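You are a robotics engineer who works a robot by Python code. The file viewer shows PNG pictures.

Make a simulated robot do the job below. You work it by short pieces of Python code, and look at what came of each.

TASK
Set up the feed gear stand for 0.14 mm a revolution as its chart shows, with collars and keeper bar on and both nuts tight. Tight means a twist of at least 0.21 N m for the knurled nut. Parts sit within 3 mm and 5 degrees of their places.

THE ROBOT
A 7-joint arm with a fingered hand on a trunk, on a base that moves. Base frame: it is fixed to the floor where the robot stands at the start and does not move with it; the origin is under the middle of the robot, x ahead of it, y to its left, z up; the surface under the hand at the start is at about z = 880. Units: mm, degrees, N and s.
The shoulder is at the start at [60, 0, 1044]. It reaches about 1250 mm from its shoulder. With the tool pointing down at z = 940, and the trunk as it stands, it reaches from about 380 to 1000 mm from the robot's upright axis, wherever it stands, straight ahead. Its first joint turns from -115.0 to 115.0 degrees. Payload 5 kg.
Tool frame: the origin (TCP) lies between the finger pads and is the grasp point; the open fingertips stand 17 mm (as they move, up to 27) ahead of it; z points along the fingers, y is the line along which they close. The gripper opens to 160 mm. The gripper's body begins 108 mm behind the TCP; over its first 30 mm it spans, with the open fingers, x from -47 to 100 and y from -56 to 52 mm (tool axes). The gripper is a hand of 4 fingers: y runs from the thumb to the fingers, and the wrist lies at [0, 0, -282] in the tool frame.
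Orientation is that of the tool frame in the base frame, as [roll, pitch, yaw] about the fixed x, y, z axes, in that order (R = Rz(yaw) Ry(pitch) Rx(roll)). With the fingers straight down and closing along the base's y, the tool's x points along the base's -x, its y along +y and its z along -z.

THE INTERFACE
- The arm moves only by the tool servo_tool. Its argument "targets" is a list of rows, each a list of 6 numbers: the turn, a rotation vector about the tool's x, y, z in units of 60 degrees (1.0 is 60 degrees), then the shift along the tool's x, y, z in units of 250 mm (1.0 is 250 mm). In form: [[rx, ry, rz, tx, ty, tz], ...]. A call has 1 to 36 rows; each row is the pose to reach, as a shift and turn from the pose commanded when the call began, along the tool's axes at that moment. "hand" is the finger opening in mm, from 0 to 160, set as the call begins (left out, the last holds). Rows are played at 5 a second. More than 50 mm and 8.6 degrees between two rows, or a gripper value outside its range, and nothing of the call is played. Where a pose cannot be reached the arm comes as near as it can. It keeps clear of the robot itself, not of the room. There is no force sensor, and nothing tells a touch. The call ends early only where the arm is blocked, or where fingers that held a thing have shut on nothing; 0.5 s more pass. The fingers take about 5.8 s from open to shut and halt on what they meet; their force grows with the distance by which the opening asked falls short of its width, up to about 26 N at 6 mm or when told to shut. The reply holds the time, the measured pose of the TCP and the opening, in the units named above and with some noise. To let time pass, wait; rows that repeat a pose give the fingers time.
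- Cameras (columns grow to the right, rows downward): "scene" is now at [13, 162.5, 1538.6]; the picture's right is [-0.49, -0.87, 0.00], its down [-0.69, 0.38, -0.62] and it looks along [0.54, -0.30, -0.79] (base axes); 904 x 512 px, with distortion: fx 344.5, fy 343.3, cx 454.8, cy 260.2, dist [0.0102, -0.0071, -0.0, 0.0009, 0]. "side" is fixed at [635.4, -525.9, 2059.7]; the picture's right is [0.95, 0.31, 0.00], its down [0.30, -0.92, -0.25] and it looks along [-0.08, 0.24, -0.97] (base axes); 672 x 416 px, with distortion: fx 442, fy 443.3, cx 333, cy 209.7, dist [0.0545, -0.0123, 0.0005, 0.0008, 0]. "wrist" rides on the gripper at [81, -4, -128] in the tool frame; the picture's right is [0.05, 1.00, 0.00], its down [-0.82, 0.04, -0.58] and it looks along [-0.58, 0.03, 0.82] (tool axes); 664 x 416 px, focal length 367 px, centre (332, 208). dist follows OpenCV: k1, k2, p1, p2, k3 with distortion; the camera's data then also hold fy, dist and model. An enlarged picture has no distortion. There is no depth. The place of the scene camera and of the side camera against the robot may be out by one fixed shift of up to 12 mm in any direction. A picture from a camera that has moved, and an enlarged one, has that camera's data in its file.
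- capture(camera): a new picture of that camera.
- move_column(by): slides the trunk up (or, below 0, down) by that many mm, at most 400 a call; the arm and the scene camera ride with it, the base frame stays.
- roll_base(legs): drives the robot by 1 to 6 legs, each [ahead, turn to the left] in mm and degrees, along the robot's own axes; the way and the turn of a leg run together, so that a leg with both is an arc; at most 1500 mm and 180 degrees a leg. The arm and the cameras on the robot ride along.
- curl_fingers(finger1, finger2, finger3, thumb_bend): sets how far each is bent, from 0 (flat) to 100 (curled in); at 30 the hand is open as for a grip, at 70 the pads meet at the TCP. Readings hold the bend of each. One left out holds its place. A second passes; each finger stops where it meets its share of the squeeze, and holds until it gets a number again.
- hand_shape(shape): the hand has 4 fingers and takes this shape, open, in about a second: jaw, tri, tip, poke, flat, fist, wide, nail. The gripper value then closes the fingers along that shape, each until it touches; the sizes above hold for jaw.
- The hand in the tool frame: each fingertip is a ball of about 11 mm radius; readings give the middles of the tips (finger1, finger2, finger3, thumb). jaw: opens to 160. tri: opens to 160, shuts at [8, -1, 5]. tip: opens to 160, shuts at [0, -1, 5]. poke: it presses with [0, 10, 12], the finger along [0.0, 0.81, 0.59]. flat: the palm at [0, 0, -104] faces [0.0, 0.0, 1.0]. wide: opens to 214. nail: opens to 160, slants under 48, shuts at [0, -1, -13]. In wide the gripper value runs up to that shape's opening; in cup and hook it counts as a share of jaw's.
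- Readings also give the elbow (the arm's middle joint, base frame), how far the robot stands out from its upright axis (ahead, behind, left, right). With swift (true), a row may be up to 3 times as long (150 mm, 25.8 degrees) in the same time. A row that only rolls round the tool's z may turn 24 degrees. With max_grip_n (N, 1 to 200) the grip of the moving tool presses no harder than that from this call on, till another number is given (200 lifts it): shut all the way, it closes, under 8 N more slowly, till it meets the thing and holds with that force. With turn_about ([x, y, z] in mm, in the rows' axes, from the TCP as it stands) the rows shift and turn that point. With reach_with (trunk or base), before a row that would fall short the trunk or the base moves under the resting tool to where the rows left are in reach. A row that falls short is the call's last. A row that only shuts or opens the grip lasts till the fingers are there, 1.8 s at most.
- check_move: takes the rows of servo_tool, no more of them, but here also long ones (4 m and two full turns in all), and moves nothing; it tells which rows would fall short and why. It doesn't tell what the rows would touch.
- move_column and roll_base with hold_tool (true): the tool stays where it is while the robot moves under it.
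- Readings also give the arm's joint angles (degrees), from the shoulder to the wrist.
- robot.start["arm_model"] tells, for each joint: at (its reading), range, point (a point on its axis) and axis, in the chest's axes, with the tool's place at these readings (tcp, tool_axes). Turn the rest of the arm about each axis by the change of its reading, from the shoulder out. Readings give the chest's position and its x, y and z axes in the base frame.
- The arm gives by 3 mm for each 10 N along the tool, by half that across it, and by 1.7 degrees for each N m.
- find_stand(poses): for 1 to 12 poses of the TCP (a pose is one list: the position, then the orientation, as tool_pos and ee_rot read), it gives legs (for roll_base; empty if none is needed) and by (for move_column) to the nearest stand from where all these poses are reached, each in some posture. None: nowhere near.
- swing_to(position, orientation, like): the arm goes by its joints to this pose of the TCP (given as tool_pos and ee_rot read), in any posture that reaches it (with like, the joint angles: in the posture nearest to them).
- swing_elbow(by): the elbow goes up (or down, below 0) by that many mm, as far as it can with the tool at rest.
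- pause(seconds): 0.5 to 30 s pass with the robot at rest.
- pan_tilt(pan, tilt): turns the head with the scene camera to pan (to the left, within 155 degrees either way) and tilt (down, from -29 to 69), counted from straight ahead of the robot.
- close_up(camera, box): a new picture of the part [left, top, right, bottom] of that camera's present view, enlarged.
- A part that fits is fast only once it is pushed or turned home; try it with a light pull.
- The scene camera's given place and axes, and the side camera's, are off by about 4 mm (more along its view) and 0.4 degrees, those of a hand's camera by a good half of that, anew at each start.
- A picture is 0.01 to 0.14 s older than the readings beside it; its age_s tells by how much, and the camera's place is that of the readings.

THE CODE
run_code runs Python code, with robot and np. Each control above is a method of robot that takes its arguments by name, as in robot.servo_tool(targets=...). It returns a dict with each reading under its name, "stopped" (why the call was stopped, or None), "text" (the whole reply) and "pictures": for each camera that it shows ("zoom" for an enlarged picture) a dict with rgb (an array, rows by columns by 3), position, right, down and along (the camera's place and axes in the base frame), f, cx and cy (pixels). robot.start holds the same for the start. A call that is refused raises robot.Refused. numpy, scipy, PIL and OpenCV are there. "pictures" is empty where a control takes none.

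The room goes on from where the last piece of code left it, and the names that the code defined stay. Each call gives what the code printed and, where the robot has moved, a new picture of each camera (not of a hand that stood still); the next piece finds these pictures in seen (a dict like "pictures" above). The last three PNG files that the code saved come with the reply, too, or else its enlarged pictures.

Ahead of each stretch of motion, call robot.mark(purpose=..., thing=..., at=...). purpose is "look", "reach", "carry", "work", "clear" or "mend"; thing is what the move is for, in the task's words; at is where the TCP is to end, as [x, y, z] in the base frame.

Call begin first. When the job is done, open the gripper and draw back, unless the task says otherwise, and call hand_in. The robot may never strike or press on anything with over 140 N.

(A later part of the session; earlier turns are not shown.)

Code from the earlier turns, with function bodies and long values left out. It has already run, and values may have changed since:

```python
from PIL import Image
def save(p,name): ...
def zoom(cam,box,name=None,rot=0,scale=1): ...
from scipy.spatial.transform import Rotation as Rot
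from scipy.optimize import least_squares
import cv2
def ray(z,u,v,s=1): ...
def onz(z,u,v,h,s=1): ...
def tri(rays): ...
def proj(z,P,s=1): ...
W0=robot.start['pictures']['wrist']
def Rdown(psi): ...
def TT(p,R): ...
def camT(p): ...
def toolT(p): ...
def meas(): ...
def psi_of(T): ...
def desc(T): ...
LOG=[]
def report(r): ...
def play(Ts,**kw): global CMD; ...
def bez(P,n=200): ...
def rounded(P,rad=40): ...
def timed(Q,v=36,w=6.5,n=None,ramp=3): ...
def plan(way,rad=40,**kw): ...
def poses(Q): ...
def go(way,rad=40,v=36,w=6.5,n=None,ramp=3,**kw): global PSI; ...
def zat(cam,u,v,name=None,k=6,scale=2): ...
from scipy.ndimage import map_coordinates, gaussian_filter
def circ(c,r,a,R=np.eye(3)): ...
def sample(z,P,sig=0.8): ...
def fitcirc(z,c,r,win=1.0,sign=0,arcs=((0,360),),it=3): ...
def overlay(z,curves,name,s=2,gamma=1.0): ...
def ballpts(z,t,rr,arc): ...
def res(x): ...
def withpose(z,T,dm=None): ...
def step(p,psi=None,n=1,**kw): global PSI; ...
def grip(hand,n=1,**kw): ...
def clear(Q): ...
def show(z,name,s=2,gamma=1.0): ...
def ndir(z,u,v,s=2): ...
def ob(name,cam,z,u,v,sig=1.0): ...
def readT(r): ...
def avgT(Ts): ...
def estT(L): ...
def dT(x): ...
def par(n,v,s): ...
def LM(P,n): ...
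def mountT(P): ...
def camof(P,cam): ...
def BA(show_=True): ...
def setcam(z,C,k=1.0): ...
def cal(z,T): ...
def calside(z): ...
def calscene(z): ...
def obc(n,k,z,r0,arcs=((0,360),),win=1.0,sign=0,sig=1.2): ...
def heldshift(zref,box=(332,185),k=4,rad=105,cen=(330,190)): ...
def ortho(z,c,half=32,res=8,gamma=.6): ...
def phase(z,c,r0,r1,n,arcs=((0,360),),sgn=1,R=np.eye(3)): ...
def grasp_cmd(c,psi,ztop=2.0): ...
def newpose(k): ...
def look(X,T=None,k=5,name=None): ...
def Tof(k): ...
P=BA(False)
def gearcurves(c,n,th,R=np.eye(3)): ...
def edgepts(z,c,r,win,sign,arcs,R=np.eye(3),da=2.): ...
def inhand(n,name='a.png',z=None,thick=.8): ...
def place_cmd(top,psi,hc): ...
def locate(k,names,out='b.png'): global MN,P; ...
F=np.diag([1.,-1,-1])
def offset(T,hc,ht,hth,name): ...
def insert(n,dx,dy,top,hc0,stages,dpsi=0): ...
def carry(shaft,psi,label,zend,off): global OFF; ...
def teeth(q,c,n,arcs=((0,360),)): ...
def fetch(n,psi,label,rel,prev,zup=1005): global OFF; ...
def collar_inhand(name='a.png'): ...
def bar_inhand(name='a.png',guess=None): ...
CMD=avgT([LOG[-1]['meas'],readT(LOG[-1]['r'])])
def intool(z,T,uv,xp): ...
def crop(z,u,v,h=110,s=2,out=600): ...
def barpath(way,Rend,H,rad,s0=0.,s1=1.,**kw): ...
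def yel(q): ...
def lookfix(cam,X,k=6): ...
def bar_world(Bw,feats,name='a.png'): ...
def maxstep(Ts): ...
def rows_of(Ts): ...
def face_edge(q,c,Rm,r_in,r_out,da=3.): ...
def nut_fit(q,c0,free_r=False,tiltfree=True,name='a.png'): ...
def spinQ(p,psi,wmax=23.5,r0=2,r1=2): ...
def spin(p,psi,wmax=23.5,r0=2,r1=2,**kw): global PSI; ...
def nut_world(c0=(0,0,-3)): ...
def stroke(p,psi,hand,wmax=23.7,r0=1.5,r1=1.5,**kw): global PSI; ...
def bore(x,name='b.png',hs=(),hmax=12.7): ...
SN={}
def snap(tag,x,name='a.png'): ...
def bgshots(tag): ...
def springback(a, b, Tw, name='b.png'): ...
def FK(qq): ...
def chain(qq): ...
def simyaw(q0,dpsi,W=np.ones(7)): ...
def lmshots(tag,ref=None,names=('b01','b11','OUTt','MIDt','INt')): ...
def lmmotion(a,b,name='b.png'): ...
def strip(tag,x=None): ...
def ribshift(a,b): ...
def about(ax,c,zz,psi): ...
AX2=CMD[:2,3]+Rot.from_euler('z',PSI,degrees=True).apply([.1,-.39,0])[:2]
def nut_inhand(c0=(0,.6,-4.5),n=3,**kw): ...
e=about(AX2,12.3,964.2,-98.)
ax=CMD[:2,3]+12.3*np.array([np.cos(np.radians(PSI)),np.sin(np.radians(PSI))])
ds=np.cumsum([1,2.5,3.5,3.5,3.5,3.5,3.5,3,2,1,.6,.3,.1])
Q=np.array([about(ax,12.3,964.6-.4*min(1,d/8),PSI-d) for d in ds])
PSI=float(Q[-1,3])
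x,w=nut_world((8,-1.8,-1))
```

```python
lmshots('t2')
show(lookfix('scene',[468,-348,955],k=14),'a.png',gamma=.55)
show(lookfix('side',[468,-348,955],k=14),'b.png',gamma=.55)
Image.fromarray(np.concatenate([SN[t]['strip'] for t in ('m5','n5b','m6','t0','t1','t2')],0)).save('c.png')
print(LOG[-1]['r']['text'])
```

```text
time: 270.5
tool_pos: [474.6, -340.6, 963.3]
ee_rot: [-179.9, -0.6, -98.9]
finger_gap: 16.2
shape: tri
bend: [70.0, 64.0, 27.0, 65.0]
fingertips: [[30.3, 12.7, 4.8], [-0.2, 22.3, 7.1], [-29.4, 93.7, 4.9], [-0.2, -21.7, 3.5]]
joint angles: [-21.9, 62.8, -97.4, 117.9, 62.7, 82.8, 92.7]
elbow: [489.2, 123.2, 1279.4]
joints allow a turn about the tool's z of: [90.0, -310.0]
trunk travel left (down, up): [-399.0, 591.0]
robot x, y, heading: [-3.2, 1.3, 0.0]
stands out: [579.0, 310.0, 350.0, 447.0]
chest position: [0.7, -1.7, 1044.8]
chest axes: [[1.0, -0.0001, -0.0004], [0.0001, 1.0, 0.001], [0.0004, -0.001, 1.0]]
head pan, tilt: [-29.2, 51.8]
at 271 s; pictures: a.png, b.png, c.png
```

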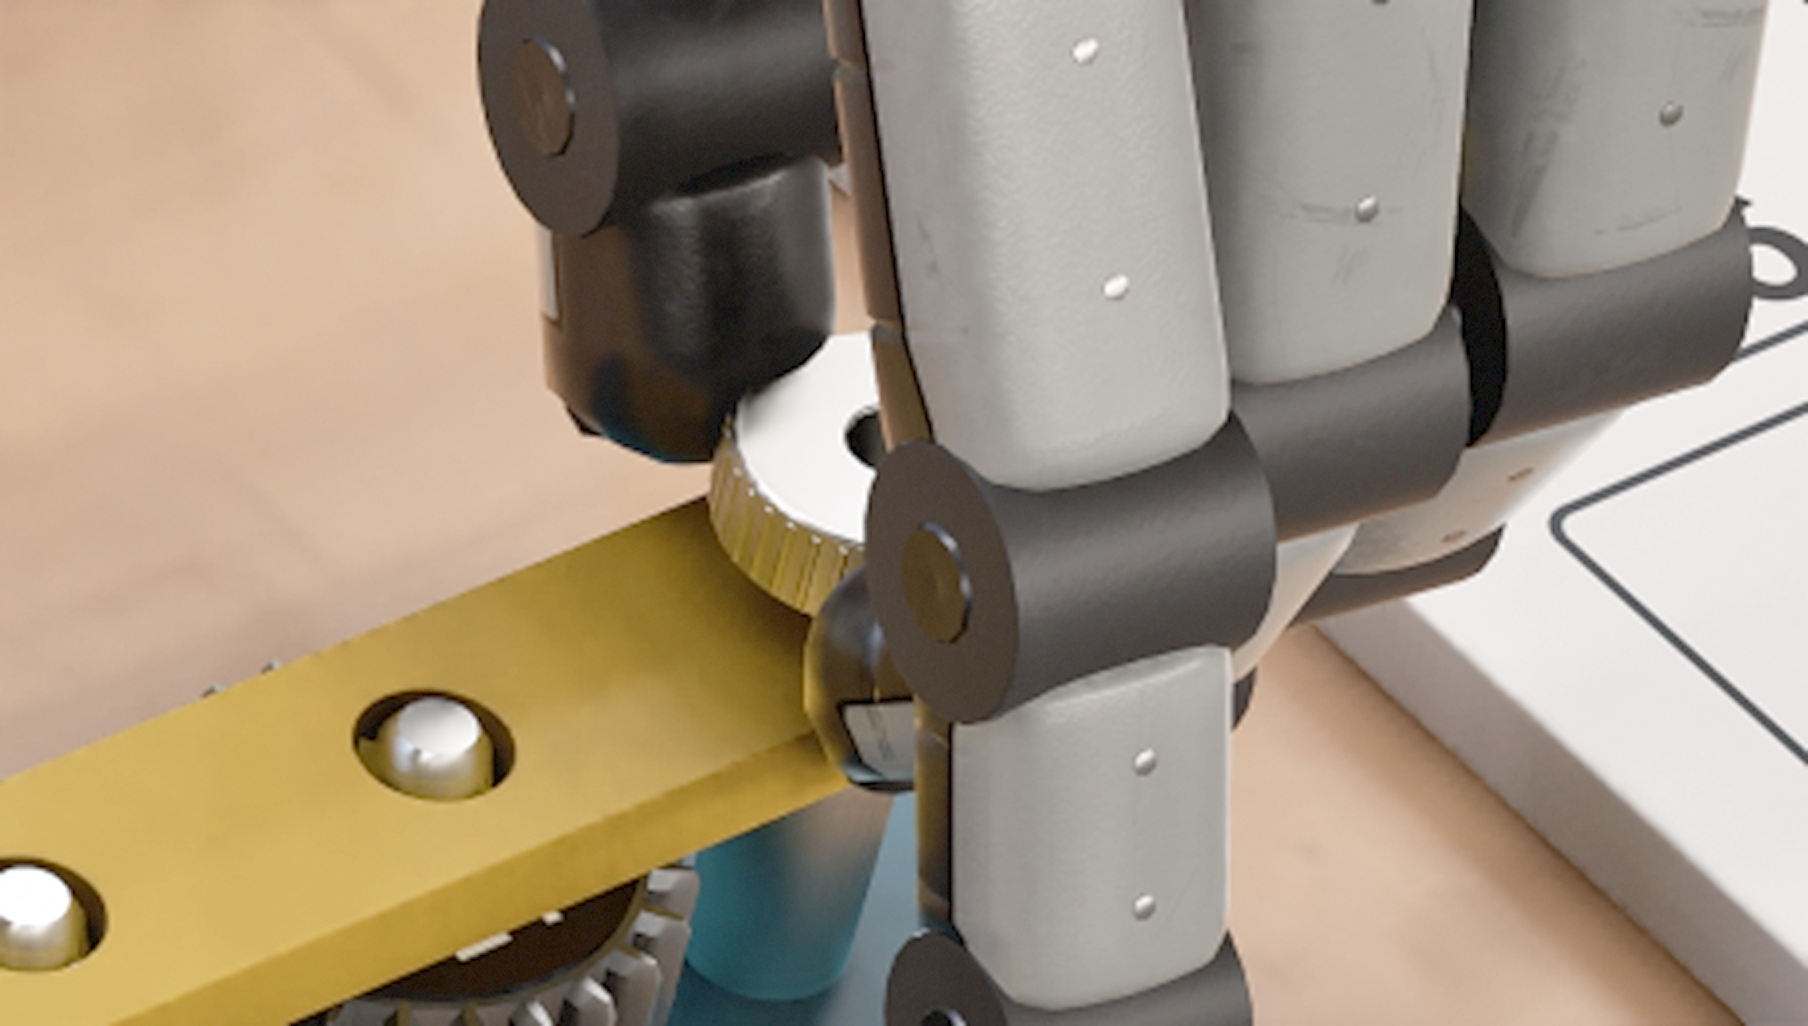

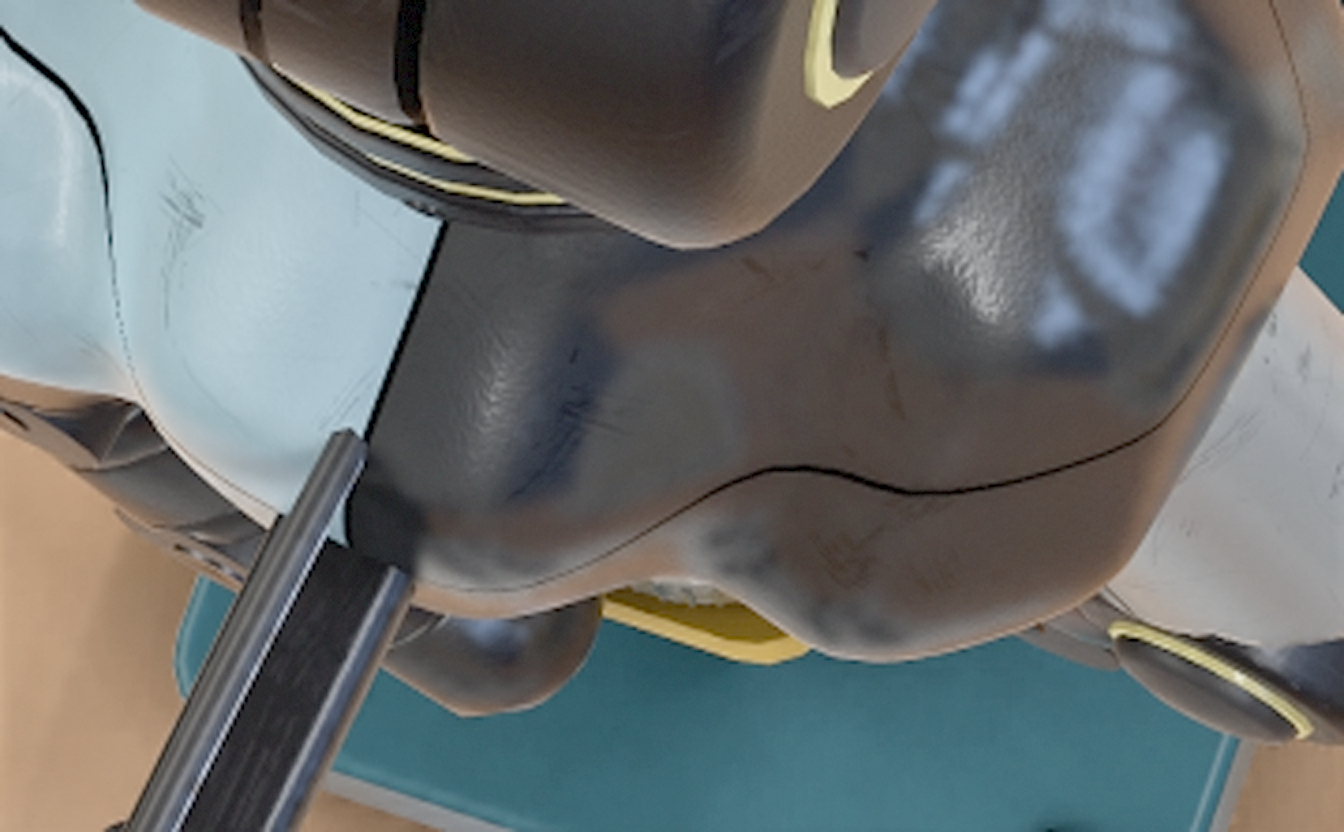

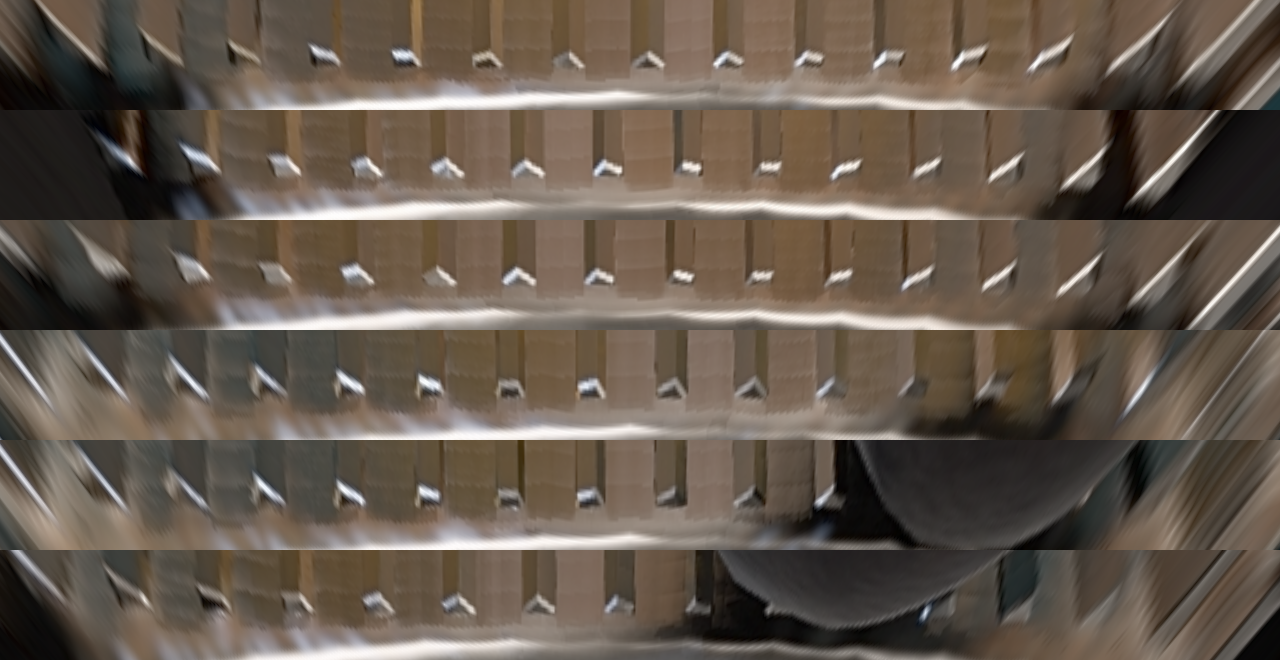

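```python
r=grip(29)
x,w=nut_world((12.5,0,-2)); snap('t3',x,'c.png'); lmshots('t3','t2'); y=lmmotion('t2','t3')
s=ribshift('t2','t3'); print('ribs',s,'nut in world',np.array(s)+y[5])
print(np.array(LOG[-1]['r']['joint angles'])-LOG[-2]['r']['joint angles'])
```

```text
t 272.0 stopped None gap 30.6 tips [[30.2, 24.5, 6.4], [-0.5, 26.1, 5.5], [-30.4, 119.8, -11.4], [0.2, -28.5, 3.7]] bend [63.0, 62.0, 4.0, 62.0]
 read [472.6, -336.0, 963.6] [-179.9, -0.1, -100.1] q [-22.0, 62.7, -97.5, 118.0, 62.6, 83.5, 93.8] chest [0.8, -1.9, 1045.2]
 cmd  p=[ 473.43 -336.41  964.2 ] psi=-100.00 zaxis_deg=[0. 0.]
 meas p=[ 475.27 -335.98  963.62] psi=-100.13 zaxis_deg=[0.07 0.08]  d [ 1.83  0.43 -0.58]
nut in hand [12.76 -0.33 -2.31  0.12  0.67 14.22  4.97  0.05] sd [0.   0.   0.01 0.02 0.08 0.   0.   0.  ]
nut top [ 471.37 -348.5   961.3 ]
   [-16.97 -79.19] 0.905
   [-24.24 -56.44] 0.914
   [ -4.95 -57.89] 0.903
   [  5.16 -52.94] 0.945
   [ 12.98 -50.12] 0.964
t2 -> t3 shift [-4.71, -1.49, 1.34] turn [0.057, 0.585, -1.232] res 0.47
ribs [np.float64(1.507), np.float64(1.462)] nut in world [0.28 0.23]
[-0.1 -0.1 -0.1  0.1 -0.1  0.7  1.1]
at 272 s; pictures: scene, wrist, side, a.png, c.png, b.png
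```

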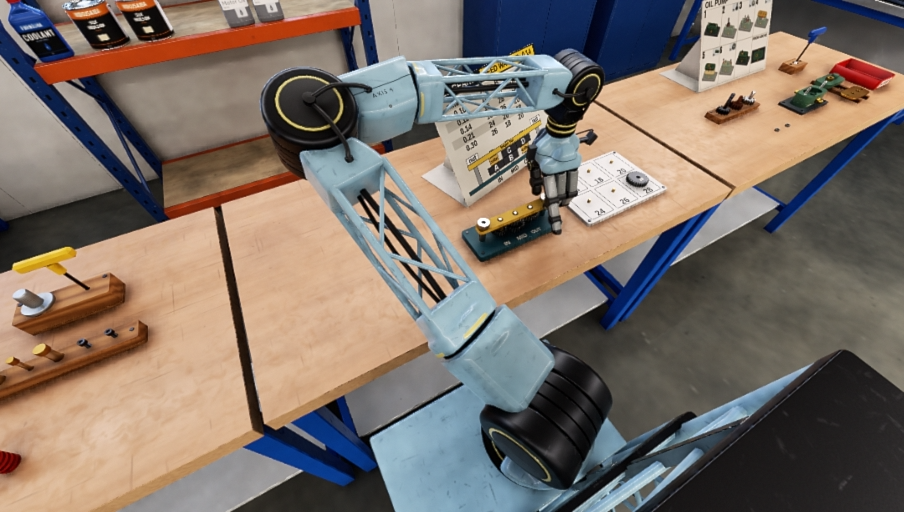

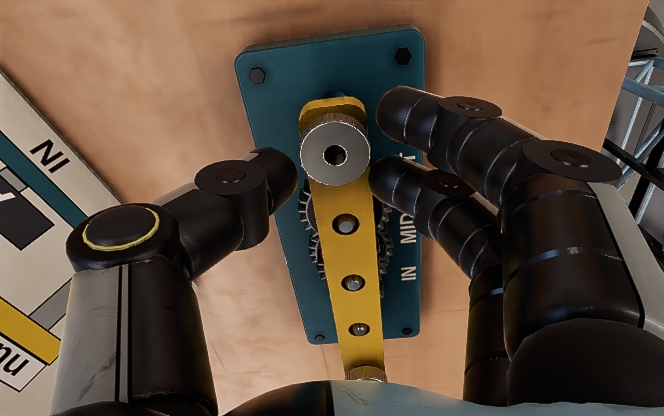

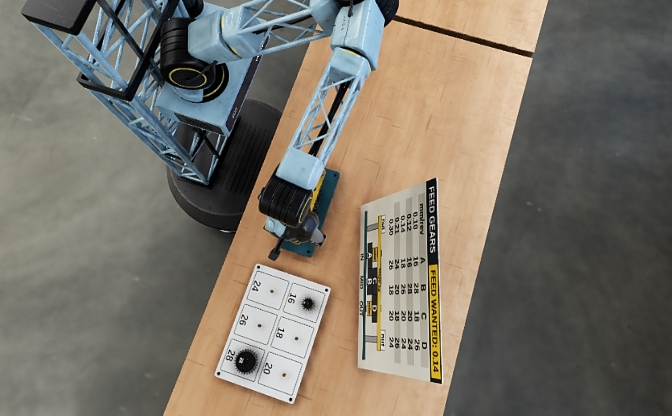

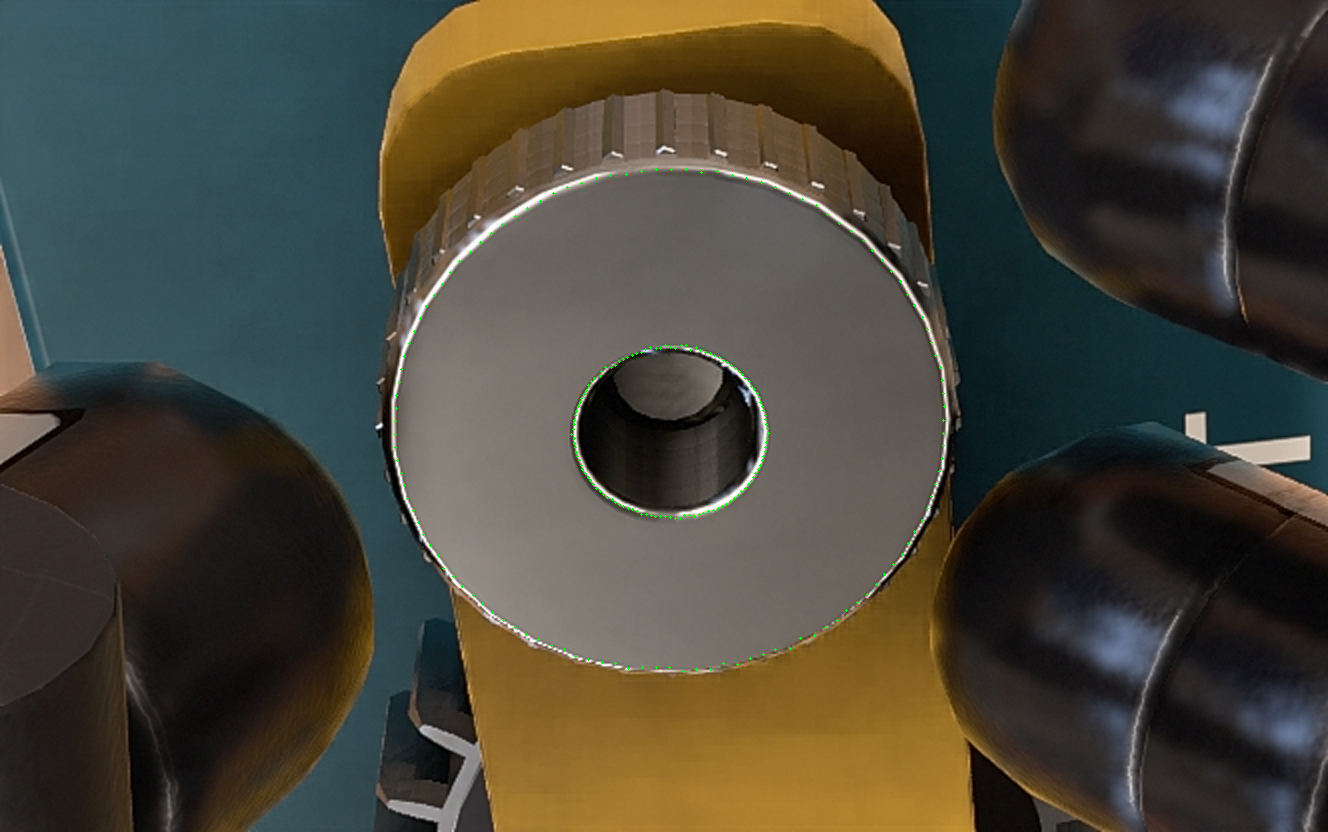

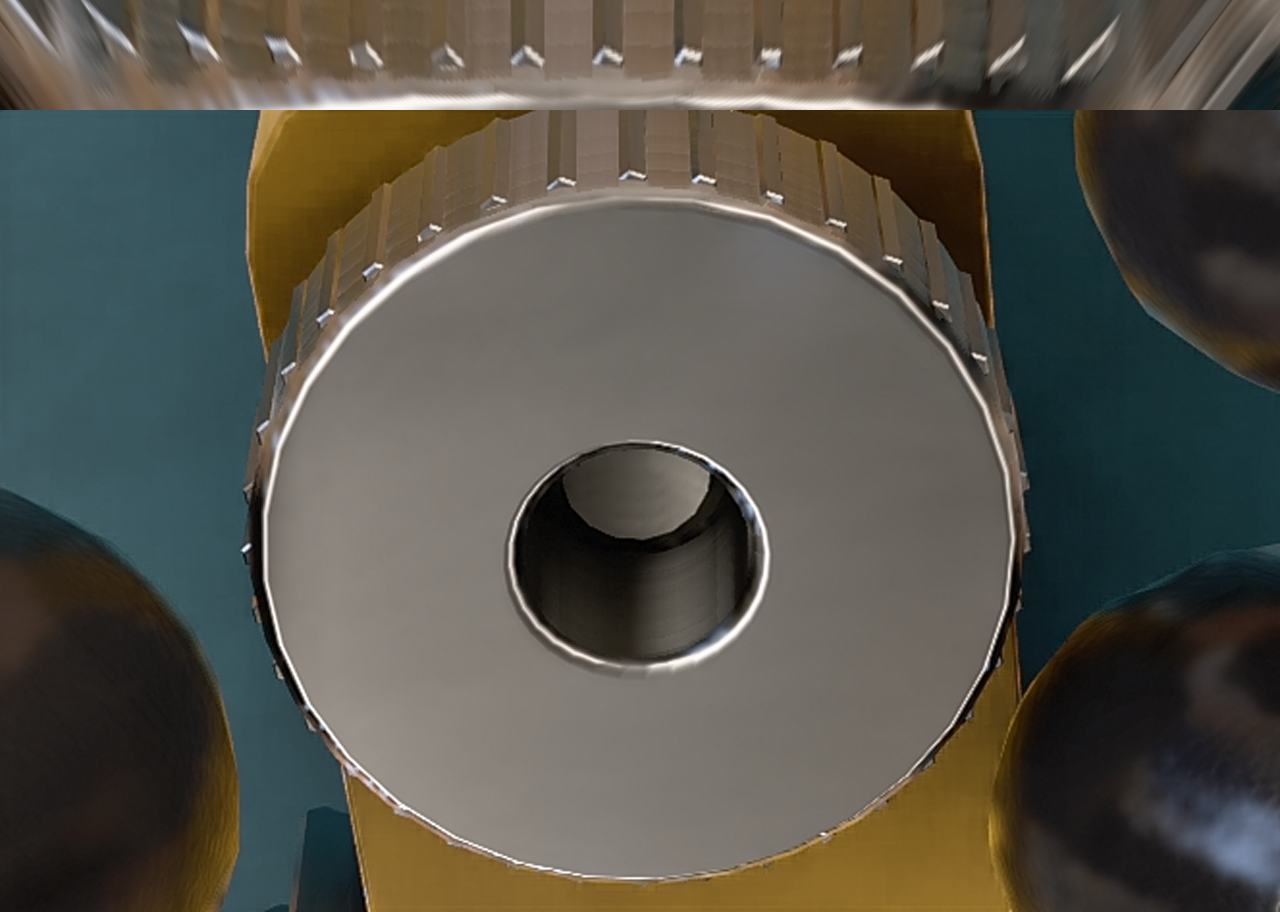

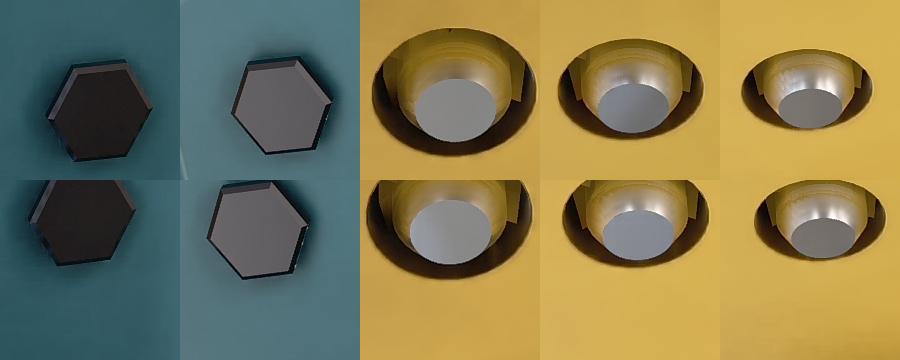

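```python
def yaw_from_lines(tag,dbg=None):
    S=SN[tag]; L=S['L']; T=avgT([L['meas'],readT(L['r'])]); st=LM(P,'P1t') if T[1,3]>-250 else LM(P,'P2t')
    T[:3,3]=np.r_[st[:2],961.6 if tag not in('s4','o5','m4') else 962.6]-T[:3,:3]@F@S['x'][:3]
    q=dict(cal(W0,T)); im=gaussian_filter(S['full'],(.7,.7,0)); cx=P['stand'][0]; res=[]; pts=[]
    for dx,zz,y0,y1 in [(s*15,zz,-355,-157) for s in(-1,1) for zz in(946.5,938.5)]+[(s*49.5,899,-368,-144) for s in(-1,1)]:
        near=(q['position'][0]-cx-dx)*np.sign(dx)>0
        if zz==938.5 and not near or zz==946.5 and near: continue
        Y=np.arange(y0,y1,.7); D=np.linspace(-1.8,1.8,73)
        Pp=np.stack([cx+dx+D[None]+0*Y[:,None],Y[:,None]+0*D[None],zz+0*Y[:,None]*D[None]],-1); uv=proj(q,Pp)-.5
        ok=(uv[...,0].min(1)>3)&(uv[...,0].max(1)<660)&(uv[...,1].min(1)>3)&(uv[...,1].max(1)<375)
        V=np.stack([map_coordinates(im[...,k],[uv[...,1],uv[...,0]],order=3,mode='nearest') for k in range(3)],-1); G=np.linalg.norm(np.gradient(V,axis=1),axis=-1)
        i=G.argmax(1); ins=V[:,0 if dx>0 else -1]
        ok&=(i>3)&(i<69)&(G.max(1)>2)&((ins[:,2]<.5*ins[:,0])&(ins[:,0]>70) if zz>900 else (ins[:,2]>1.3*ins[:,0])&(ins[:,2]>40))
        if ok.sum()<45: continue
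        f=least_squares(lambda c:c[0]+c[1]*(Y[ok]-Y[ok].mean())-D[i][ok],[np.median(D[i][ok]),0],loss='cauchy',f_scale=.05)
        inl=np.abs(f.fun)<.12
        if inl.sum()<40: continue
        res.append((round(dx),round(float(np.degrees(f.x[1])),2),round(float(Y[ok][inl].std()*np.sqrt(inl.sum())))))
    w=np.array([r_[2] for r_ in res],float)**2; e=np.array([r_[1] for r_ in res])
    return psi_of(T)+(w*e).sum()/w.sum(),psi_of(T),res
def ribphase(tag):
    q=SN[tag]['q']; x=SN[tag]['x']; a=np.arange(33,-7,-.05); d=np.linspace(-5,-2.5,30)
    S=sample(q,circ(x[:3],14.9+0*a,a)[None]+np.array([0,0,1.])*d[:,None,None],.6).mean(0); G=np.linalg.norm(np.gradient(S,axis=0),axis=-1)**.5
    return np.degrees(np.angle((G*np.exp(1j*np.radians(36*a))).sum()))/36
YW={}
for t in ('s4','o5','s5','o6','s6','s7','o7','m4','n4','m5','n5','n5b','m6','t0','t1','t2','t3'):
    yw,rd,res=yaw_from_lines(t); YW[t]=yw; print(t,'yaw',round(yw,2),'read',round(rd,2),'nut phase',round((yw+ribphase(t))%10,2),res)
```

```text
s4 yaw -107.89 read -107.77 nut phase 0.24 [(-15, -0.21, 146), (15, -0.31, 120), (-50, 0.22, 127), (50, -0.14, 247)]
o5 yaw -127.01 read -126.97 nut phase 9.79 [(-15, -0.06, 220), (15, -0.06, 122), (-50, 0.0, 135), (50, -0.03, 300)]
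s5 yaw -79.6 read -79.94 nut phase 9.07 [(-15, 0.27, 144), (15, 0.41, 130), (50, 0.35, 176)]
o6 yaw -72.01 read -72.0 nut phase 9.3 [(-15, -0.01, 178), (15, -0.03, 172), (-50, -0.03, 251), (50, 0.06, 167)]
s6 yaw -104.39 read -104.89 nut phase 5.92 [(-15, 0.37, 156), (15, 0.6, 116), (-50, 0.59, 139), (50, 0.5, 246)]
s7 yaw -109.39 read -109.76 nut phase 4.68 [(-15, 0.37, 164), (15, 0.44, 95), (-50, 0.5, 124), (50, 0.34, 252)]
o7 yaw -109.95 read -109.92 nut phase 5.68 [(-15, -0.03, 158), (15, -0.1, 174), (-50, 0.08, 133), (50, -0.03, 229)]
m4 yaw -154.76 read -154.86 nut phase 1.76 [(-15, 0.1, 666)]
n4 yaw 179.98 read 179.89 nut phase 4.85 [(-15, 0.14, 415), (15, 0.2, 82), (-50, 0.07, 623)]
m5 yaw -72.89 read -73.01 nut phase 5.73 [(-15, 0.22, 452), (15, 0.18, 524), (-50, 0.12, 758), (50, 0.05, 738)]
n5 yaw -99.87 read -100.31 nut phase 4.59 [(-15, 0.51, 407), (15, 0.55, 409), (50, 0.4, 825)]
n5b yaw -100.48 read -100.45 nut phase 4.36 [(-15, 0.09, 509), (15, 0.12, 415), (-50, -0.15, 862), (50, -0.01, 890)]
m6 yaw -100.8 read -100.79 nut phase 5.2 [(-15, 0.11, 513), (15, 0.09, 449), (-50, -0.03, 843), (50, -0.08, 850)]
t0 yaw -72.11 read -72.13 nut phase 3.54 [(-15, 0.05, 505), (15, 0.04, 492), (-50, 0.0, 595), (50, -0.11, 266)]
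t1 yaw -72.14 read -72.16 nut phase 3.13 [(-15, 0.04, 512), (15, 0.04, 468), (-50, -0.0, 522), (50, -0.1, 222)]
t2 yaw -98.86 read -98.87 nut phase 4.26 [(-15, 0.12, 511), (15, 0.07, 445), (50, -0.06, 832)]
t3 yaw -100.06 read -100.12 nut phase 4.6 [(-15, 0.16, 578), (15, 0.05, 477), (50, 0.02, 909)]
at 272 s; pictures: none, as the robot has not moved
```

```python
AX2=CMD[:2,3]+Rot.from_euler('z',PSI,degrees=True).apply([12.4,-.33,0])[:2]; print(AX2)
e=about(AX2,2.,963.6,-76.)
robot.mark(purpose='reach',thing='second knurled nut',at=[float(v) for v in e[:3]])
r=robot.hand_shape(shape='tip')
r=go([e],n=19,hand=36)
x,w=nut_world((2.3,0,-1.5)); snap('u0',x,'c.png')
```

```text
[ 470.96 -348.56]
t 277.1 stopped None gap 36.8 tips [[30.1, 125.1, -13.9], [-0.3, 28.9, 5.4], [-30.9, 122.2, -12.0], [0.2, -31.3, 3.5]] bend [1.0, 61.0, 3.0, 61.0]
 read [470.3, -347.3, 963.9] [-179.9, 0.1, -76.1] q [-20.9, 58.6, -94.5, 117.3, 59.9, 79.7, 71.3] chest [0.8, -1.9, 1045.1]
 cmd  p=[ 470.47 -346.62  963.6 ] psi=-76.00 zaxis_deg=[0. 0.]
 meas p=[ 472.15 -347.32  965.25] psi=-76.11 zaxis_deg=[0.04 0.05]  d [ 1.68 -0.69  1.65]
nut in hand [ 2.28 -0.29 -1.98  0.43  0.51 14.22  4.97  0.04] sd [0.   0.   0.01 0.01 0.01 0.   0.   0.  ]
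nut top [ 471.49 -349.59  962.59]
at 277 s; pictures: scene, wrist, side, a.png, c.png
```

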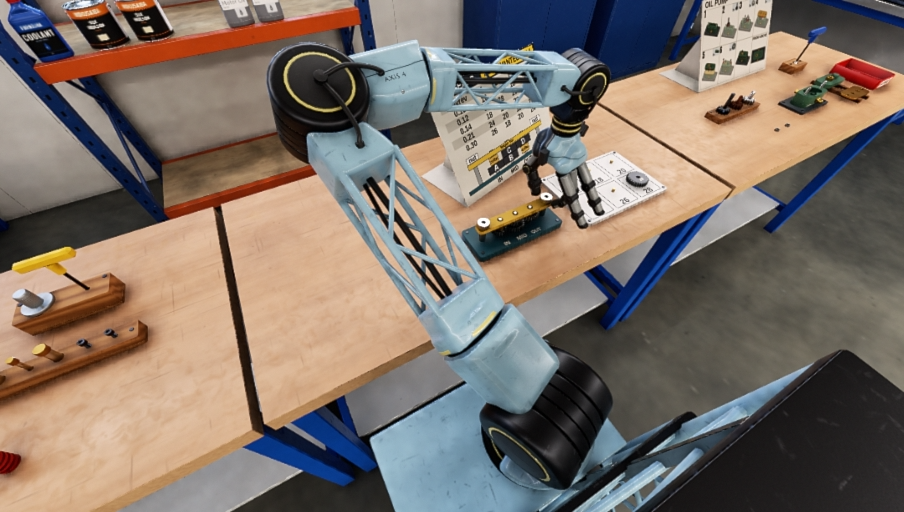

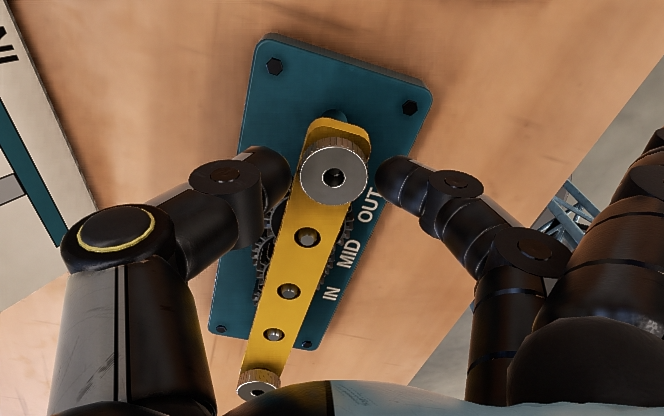

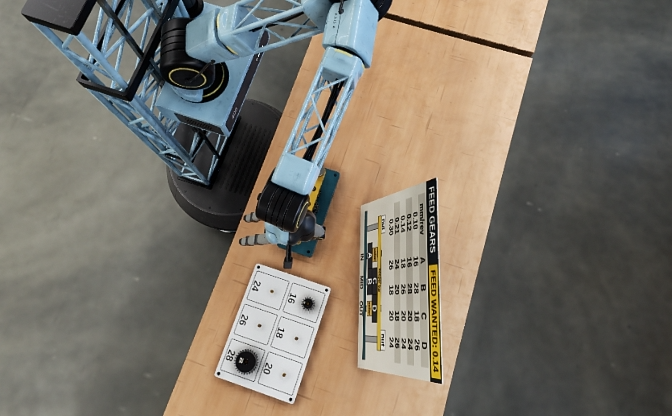

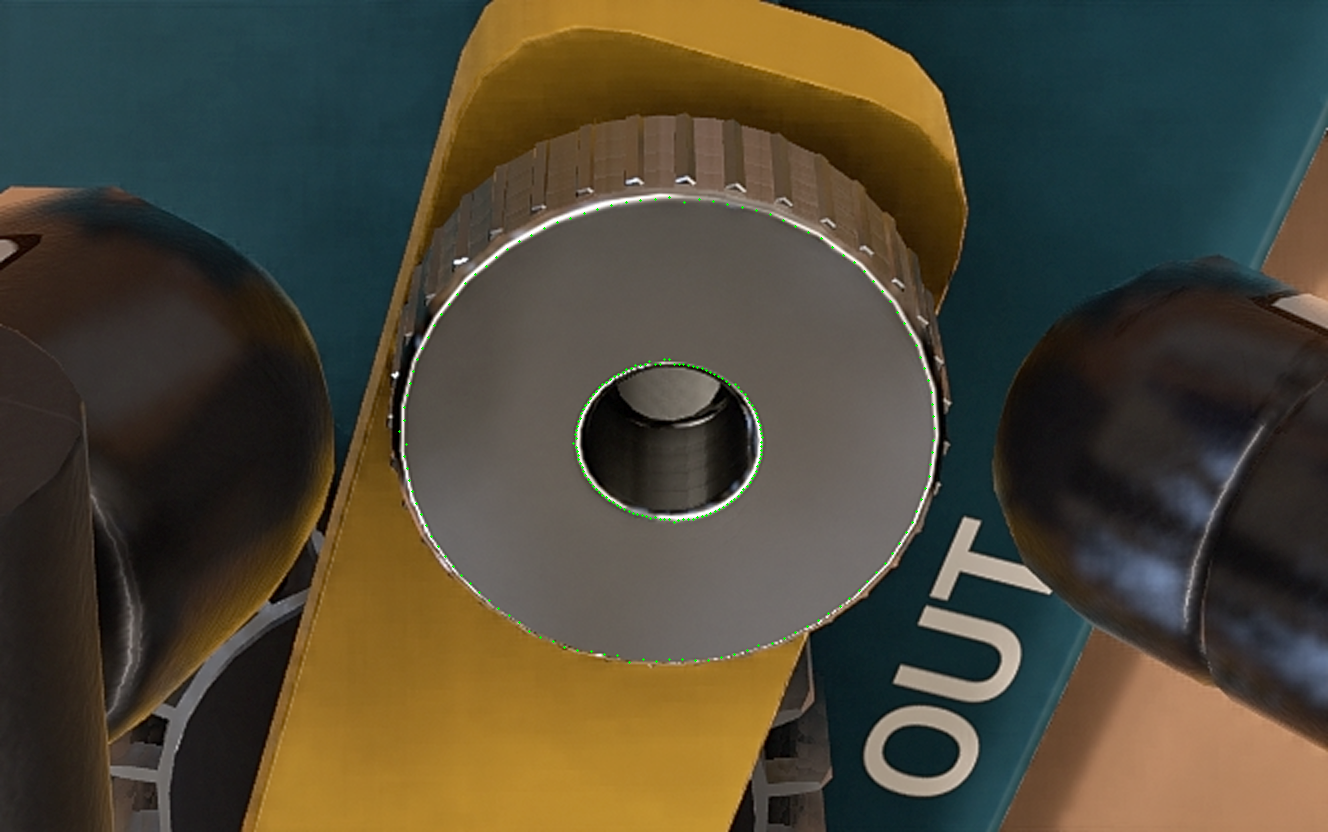

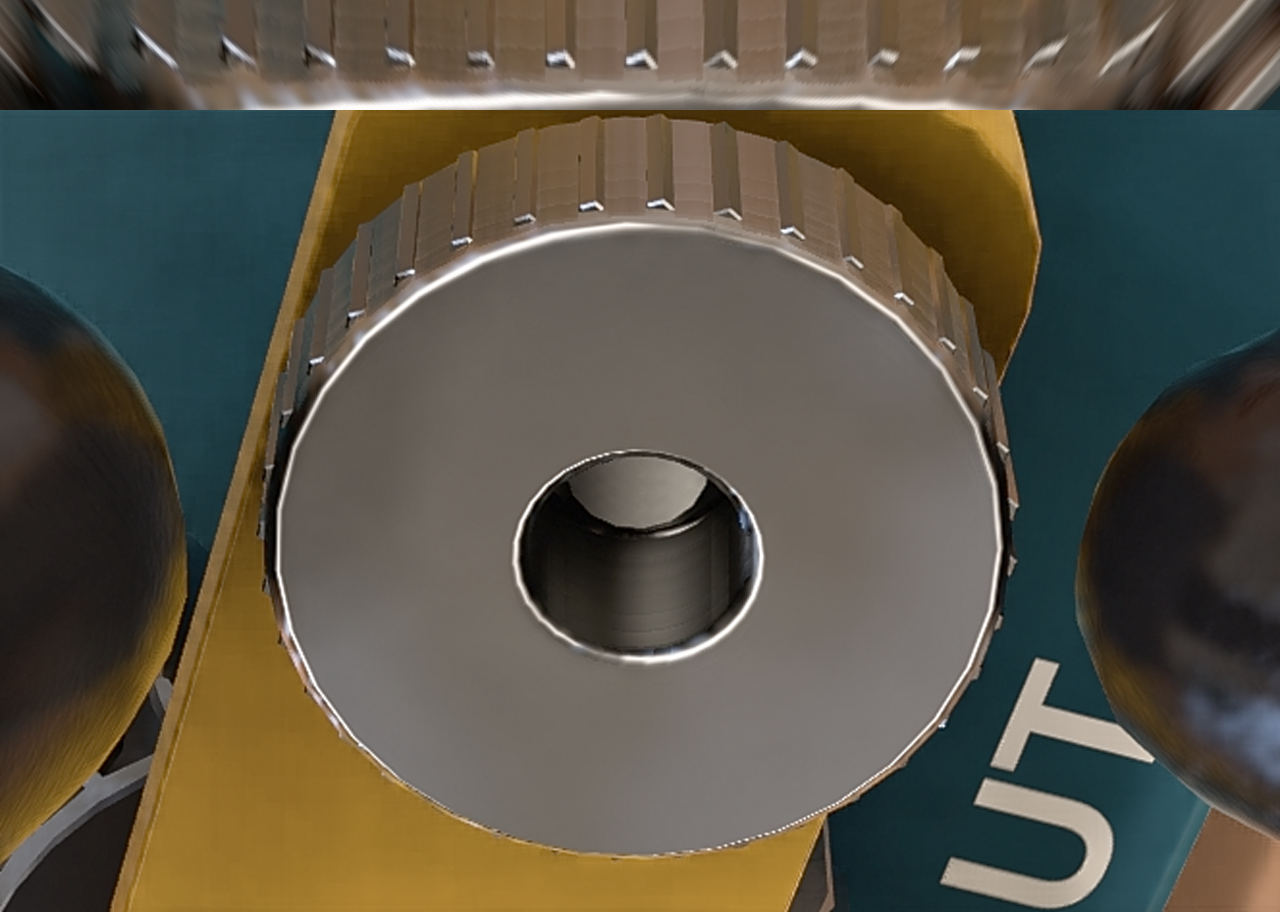

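```python
def about2(ax,c,d,zz,psi):
    v=Rot.from_euler('z',psi,degrees=True).apply([-c,-d,0]); return [ax[0]+v[0],ax[1]+v[1],zz,psi]
robot.mark(purpose='work',thing='second knurled nut',at=[float(v) for v in about2(AX2,2,7,963.2,-102)[:3]])
r=grip(0)
x,w=nut_world((2.3,0,-1.5)); snap('u1',x,'b.png'); lmshots('u1')
r=play(poses([about2(AX2,2.,d,963.6-.4*d/7,PSI) for d in (2.,4.5,6.3,7.)]))
x,w=nut_world((2.3,2.,-1.5)); x,w=nut_world(x[:3]); snap('u2',x,'c.png'); lmshots('u2','u1'); y=lmmotion('u1','u2','d.png')
Image.fromarray(np.concatenate([cv2.resize(SN[t]['full'][120:250,170:500],None,fx=4,fy=4,interpolation=cv2.INTER_CUBIC) for t in('u1','u2')],0).clip(0,255).astype(np.uint8)).save('e.png')
```

```text
t 278.9 stopped None gap 25.5 tips [[30.1, 105.4, 0.2], [0.5, 21.8, 6.1], [-28.9, 109.0, -2.4], [-0.1, -23.5, 3.4]] bend [17.0, 65.0, 14.0, 64.0]
 read [470.3, -347.1, 963.2] [180.0, 0.1, -76.1] q [-20.9, 58.6, -94.4, 117.3, 59.9, 79.7, 71.3] chest [0.9, -1.8, 1045.1]
 cmd  p=[ 470.47 -346.62  963.6 ] psi=-76.00 zaxis_deg=[0. 0.]
 meas p=[ 470.8  -347.29  963.5 ] psi=-76.00 zaxis_deg=[-0.06  0.13]  d [ 0.33 -0.67 -0.1 ]
nut in hand [ 2.58 -0.42 -1.55  0.43  0.53 14.22  4.97  0.04] sd [0.01 0.   0.02 0.01 0.04 0.   0.   0.  ]
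nut top [ 470.77 -349.8   961.79]
t 280.2 stopped None gap 24.6 tips [[30.1, 105.4, 0.2], [-0.1, 18.7, 4.6], [-30.0, 97.0, 3.2], [0.2, -26.6, 2.9]] bend [17.0, 66.0, 25.0, 63.0]
 read [467.6, -346.3, 962.6] [-179.7, 0.1, -76.0] q [-20.9, 58.2, -94.5, 117.8, 59.9, 79.5, 70.7] chest [1.2, 0.6, 1044.5]
 cmd  p=[ 463.68 -348.32  963.2 ] psi=-76.00 zaxis_deg=[0. 0.]
 meas p=[ 470.04 -348.29  963.62] psi=-76.00 zaxis_deg=[0.28 0.17]  d [6.36 0.03 0.42]
nut in hand [ 2.61  2.3  -1.9  -0.02  0.71 14.22  4.97  0.05] sd [0.   0.   0.01 0.01 0.02 0.   0.   0.  ]
nut top [ 471.69 -349.26  961.22]
nut in hand [ 2.67  2.29 -1.79  0.11  0.64 14.22  4.96  0.05] sd [0.02 0.   0.03 0.01 0.03 0.   0.   0.  ]
nut top [ 471.7  -349.32  961.33]
   [-25.53  -0.88] 0.956
   [-26.53  -4.34] 0.95
   [-30.55  -3.97] 0.975
   [-28.09  -4.05] 0.977
   [-26.06  -4.2 ] 0.979
u1 -> u2 shift [-0.08, -2.67, 0.19] turn [0.261, -0.013, 0.14] res 0.11
at 280 s; pictures: scene, wrist, side, c.png, d.png, e.png
```

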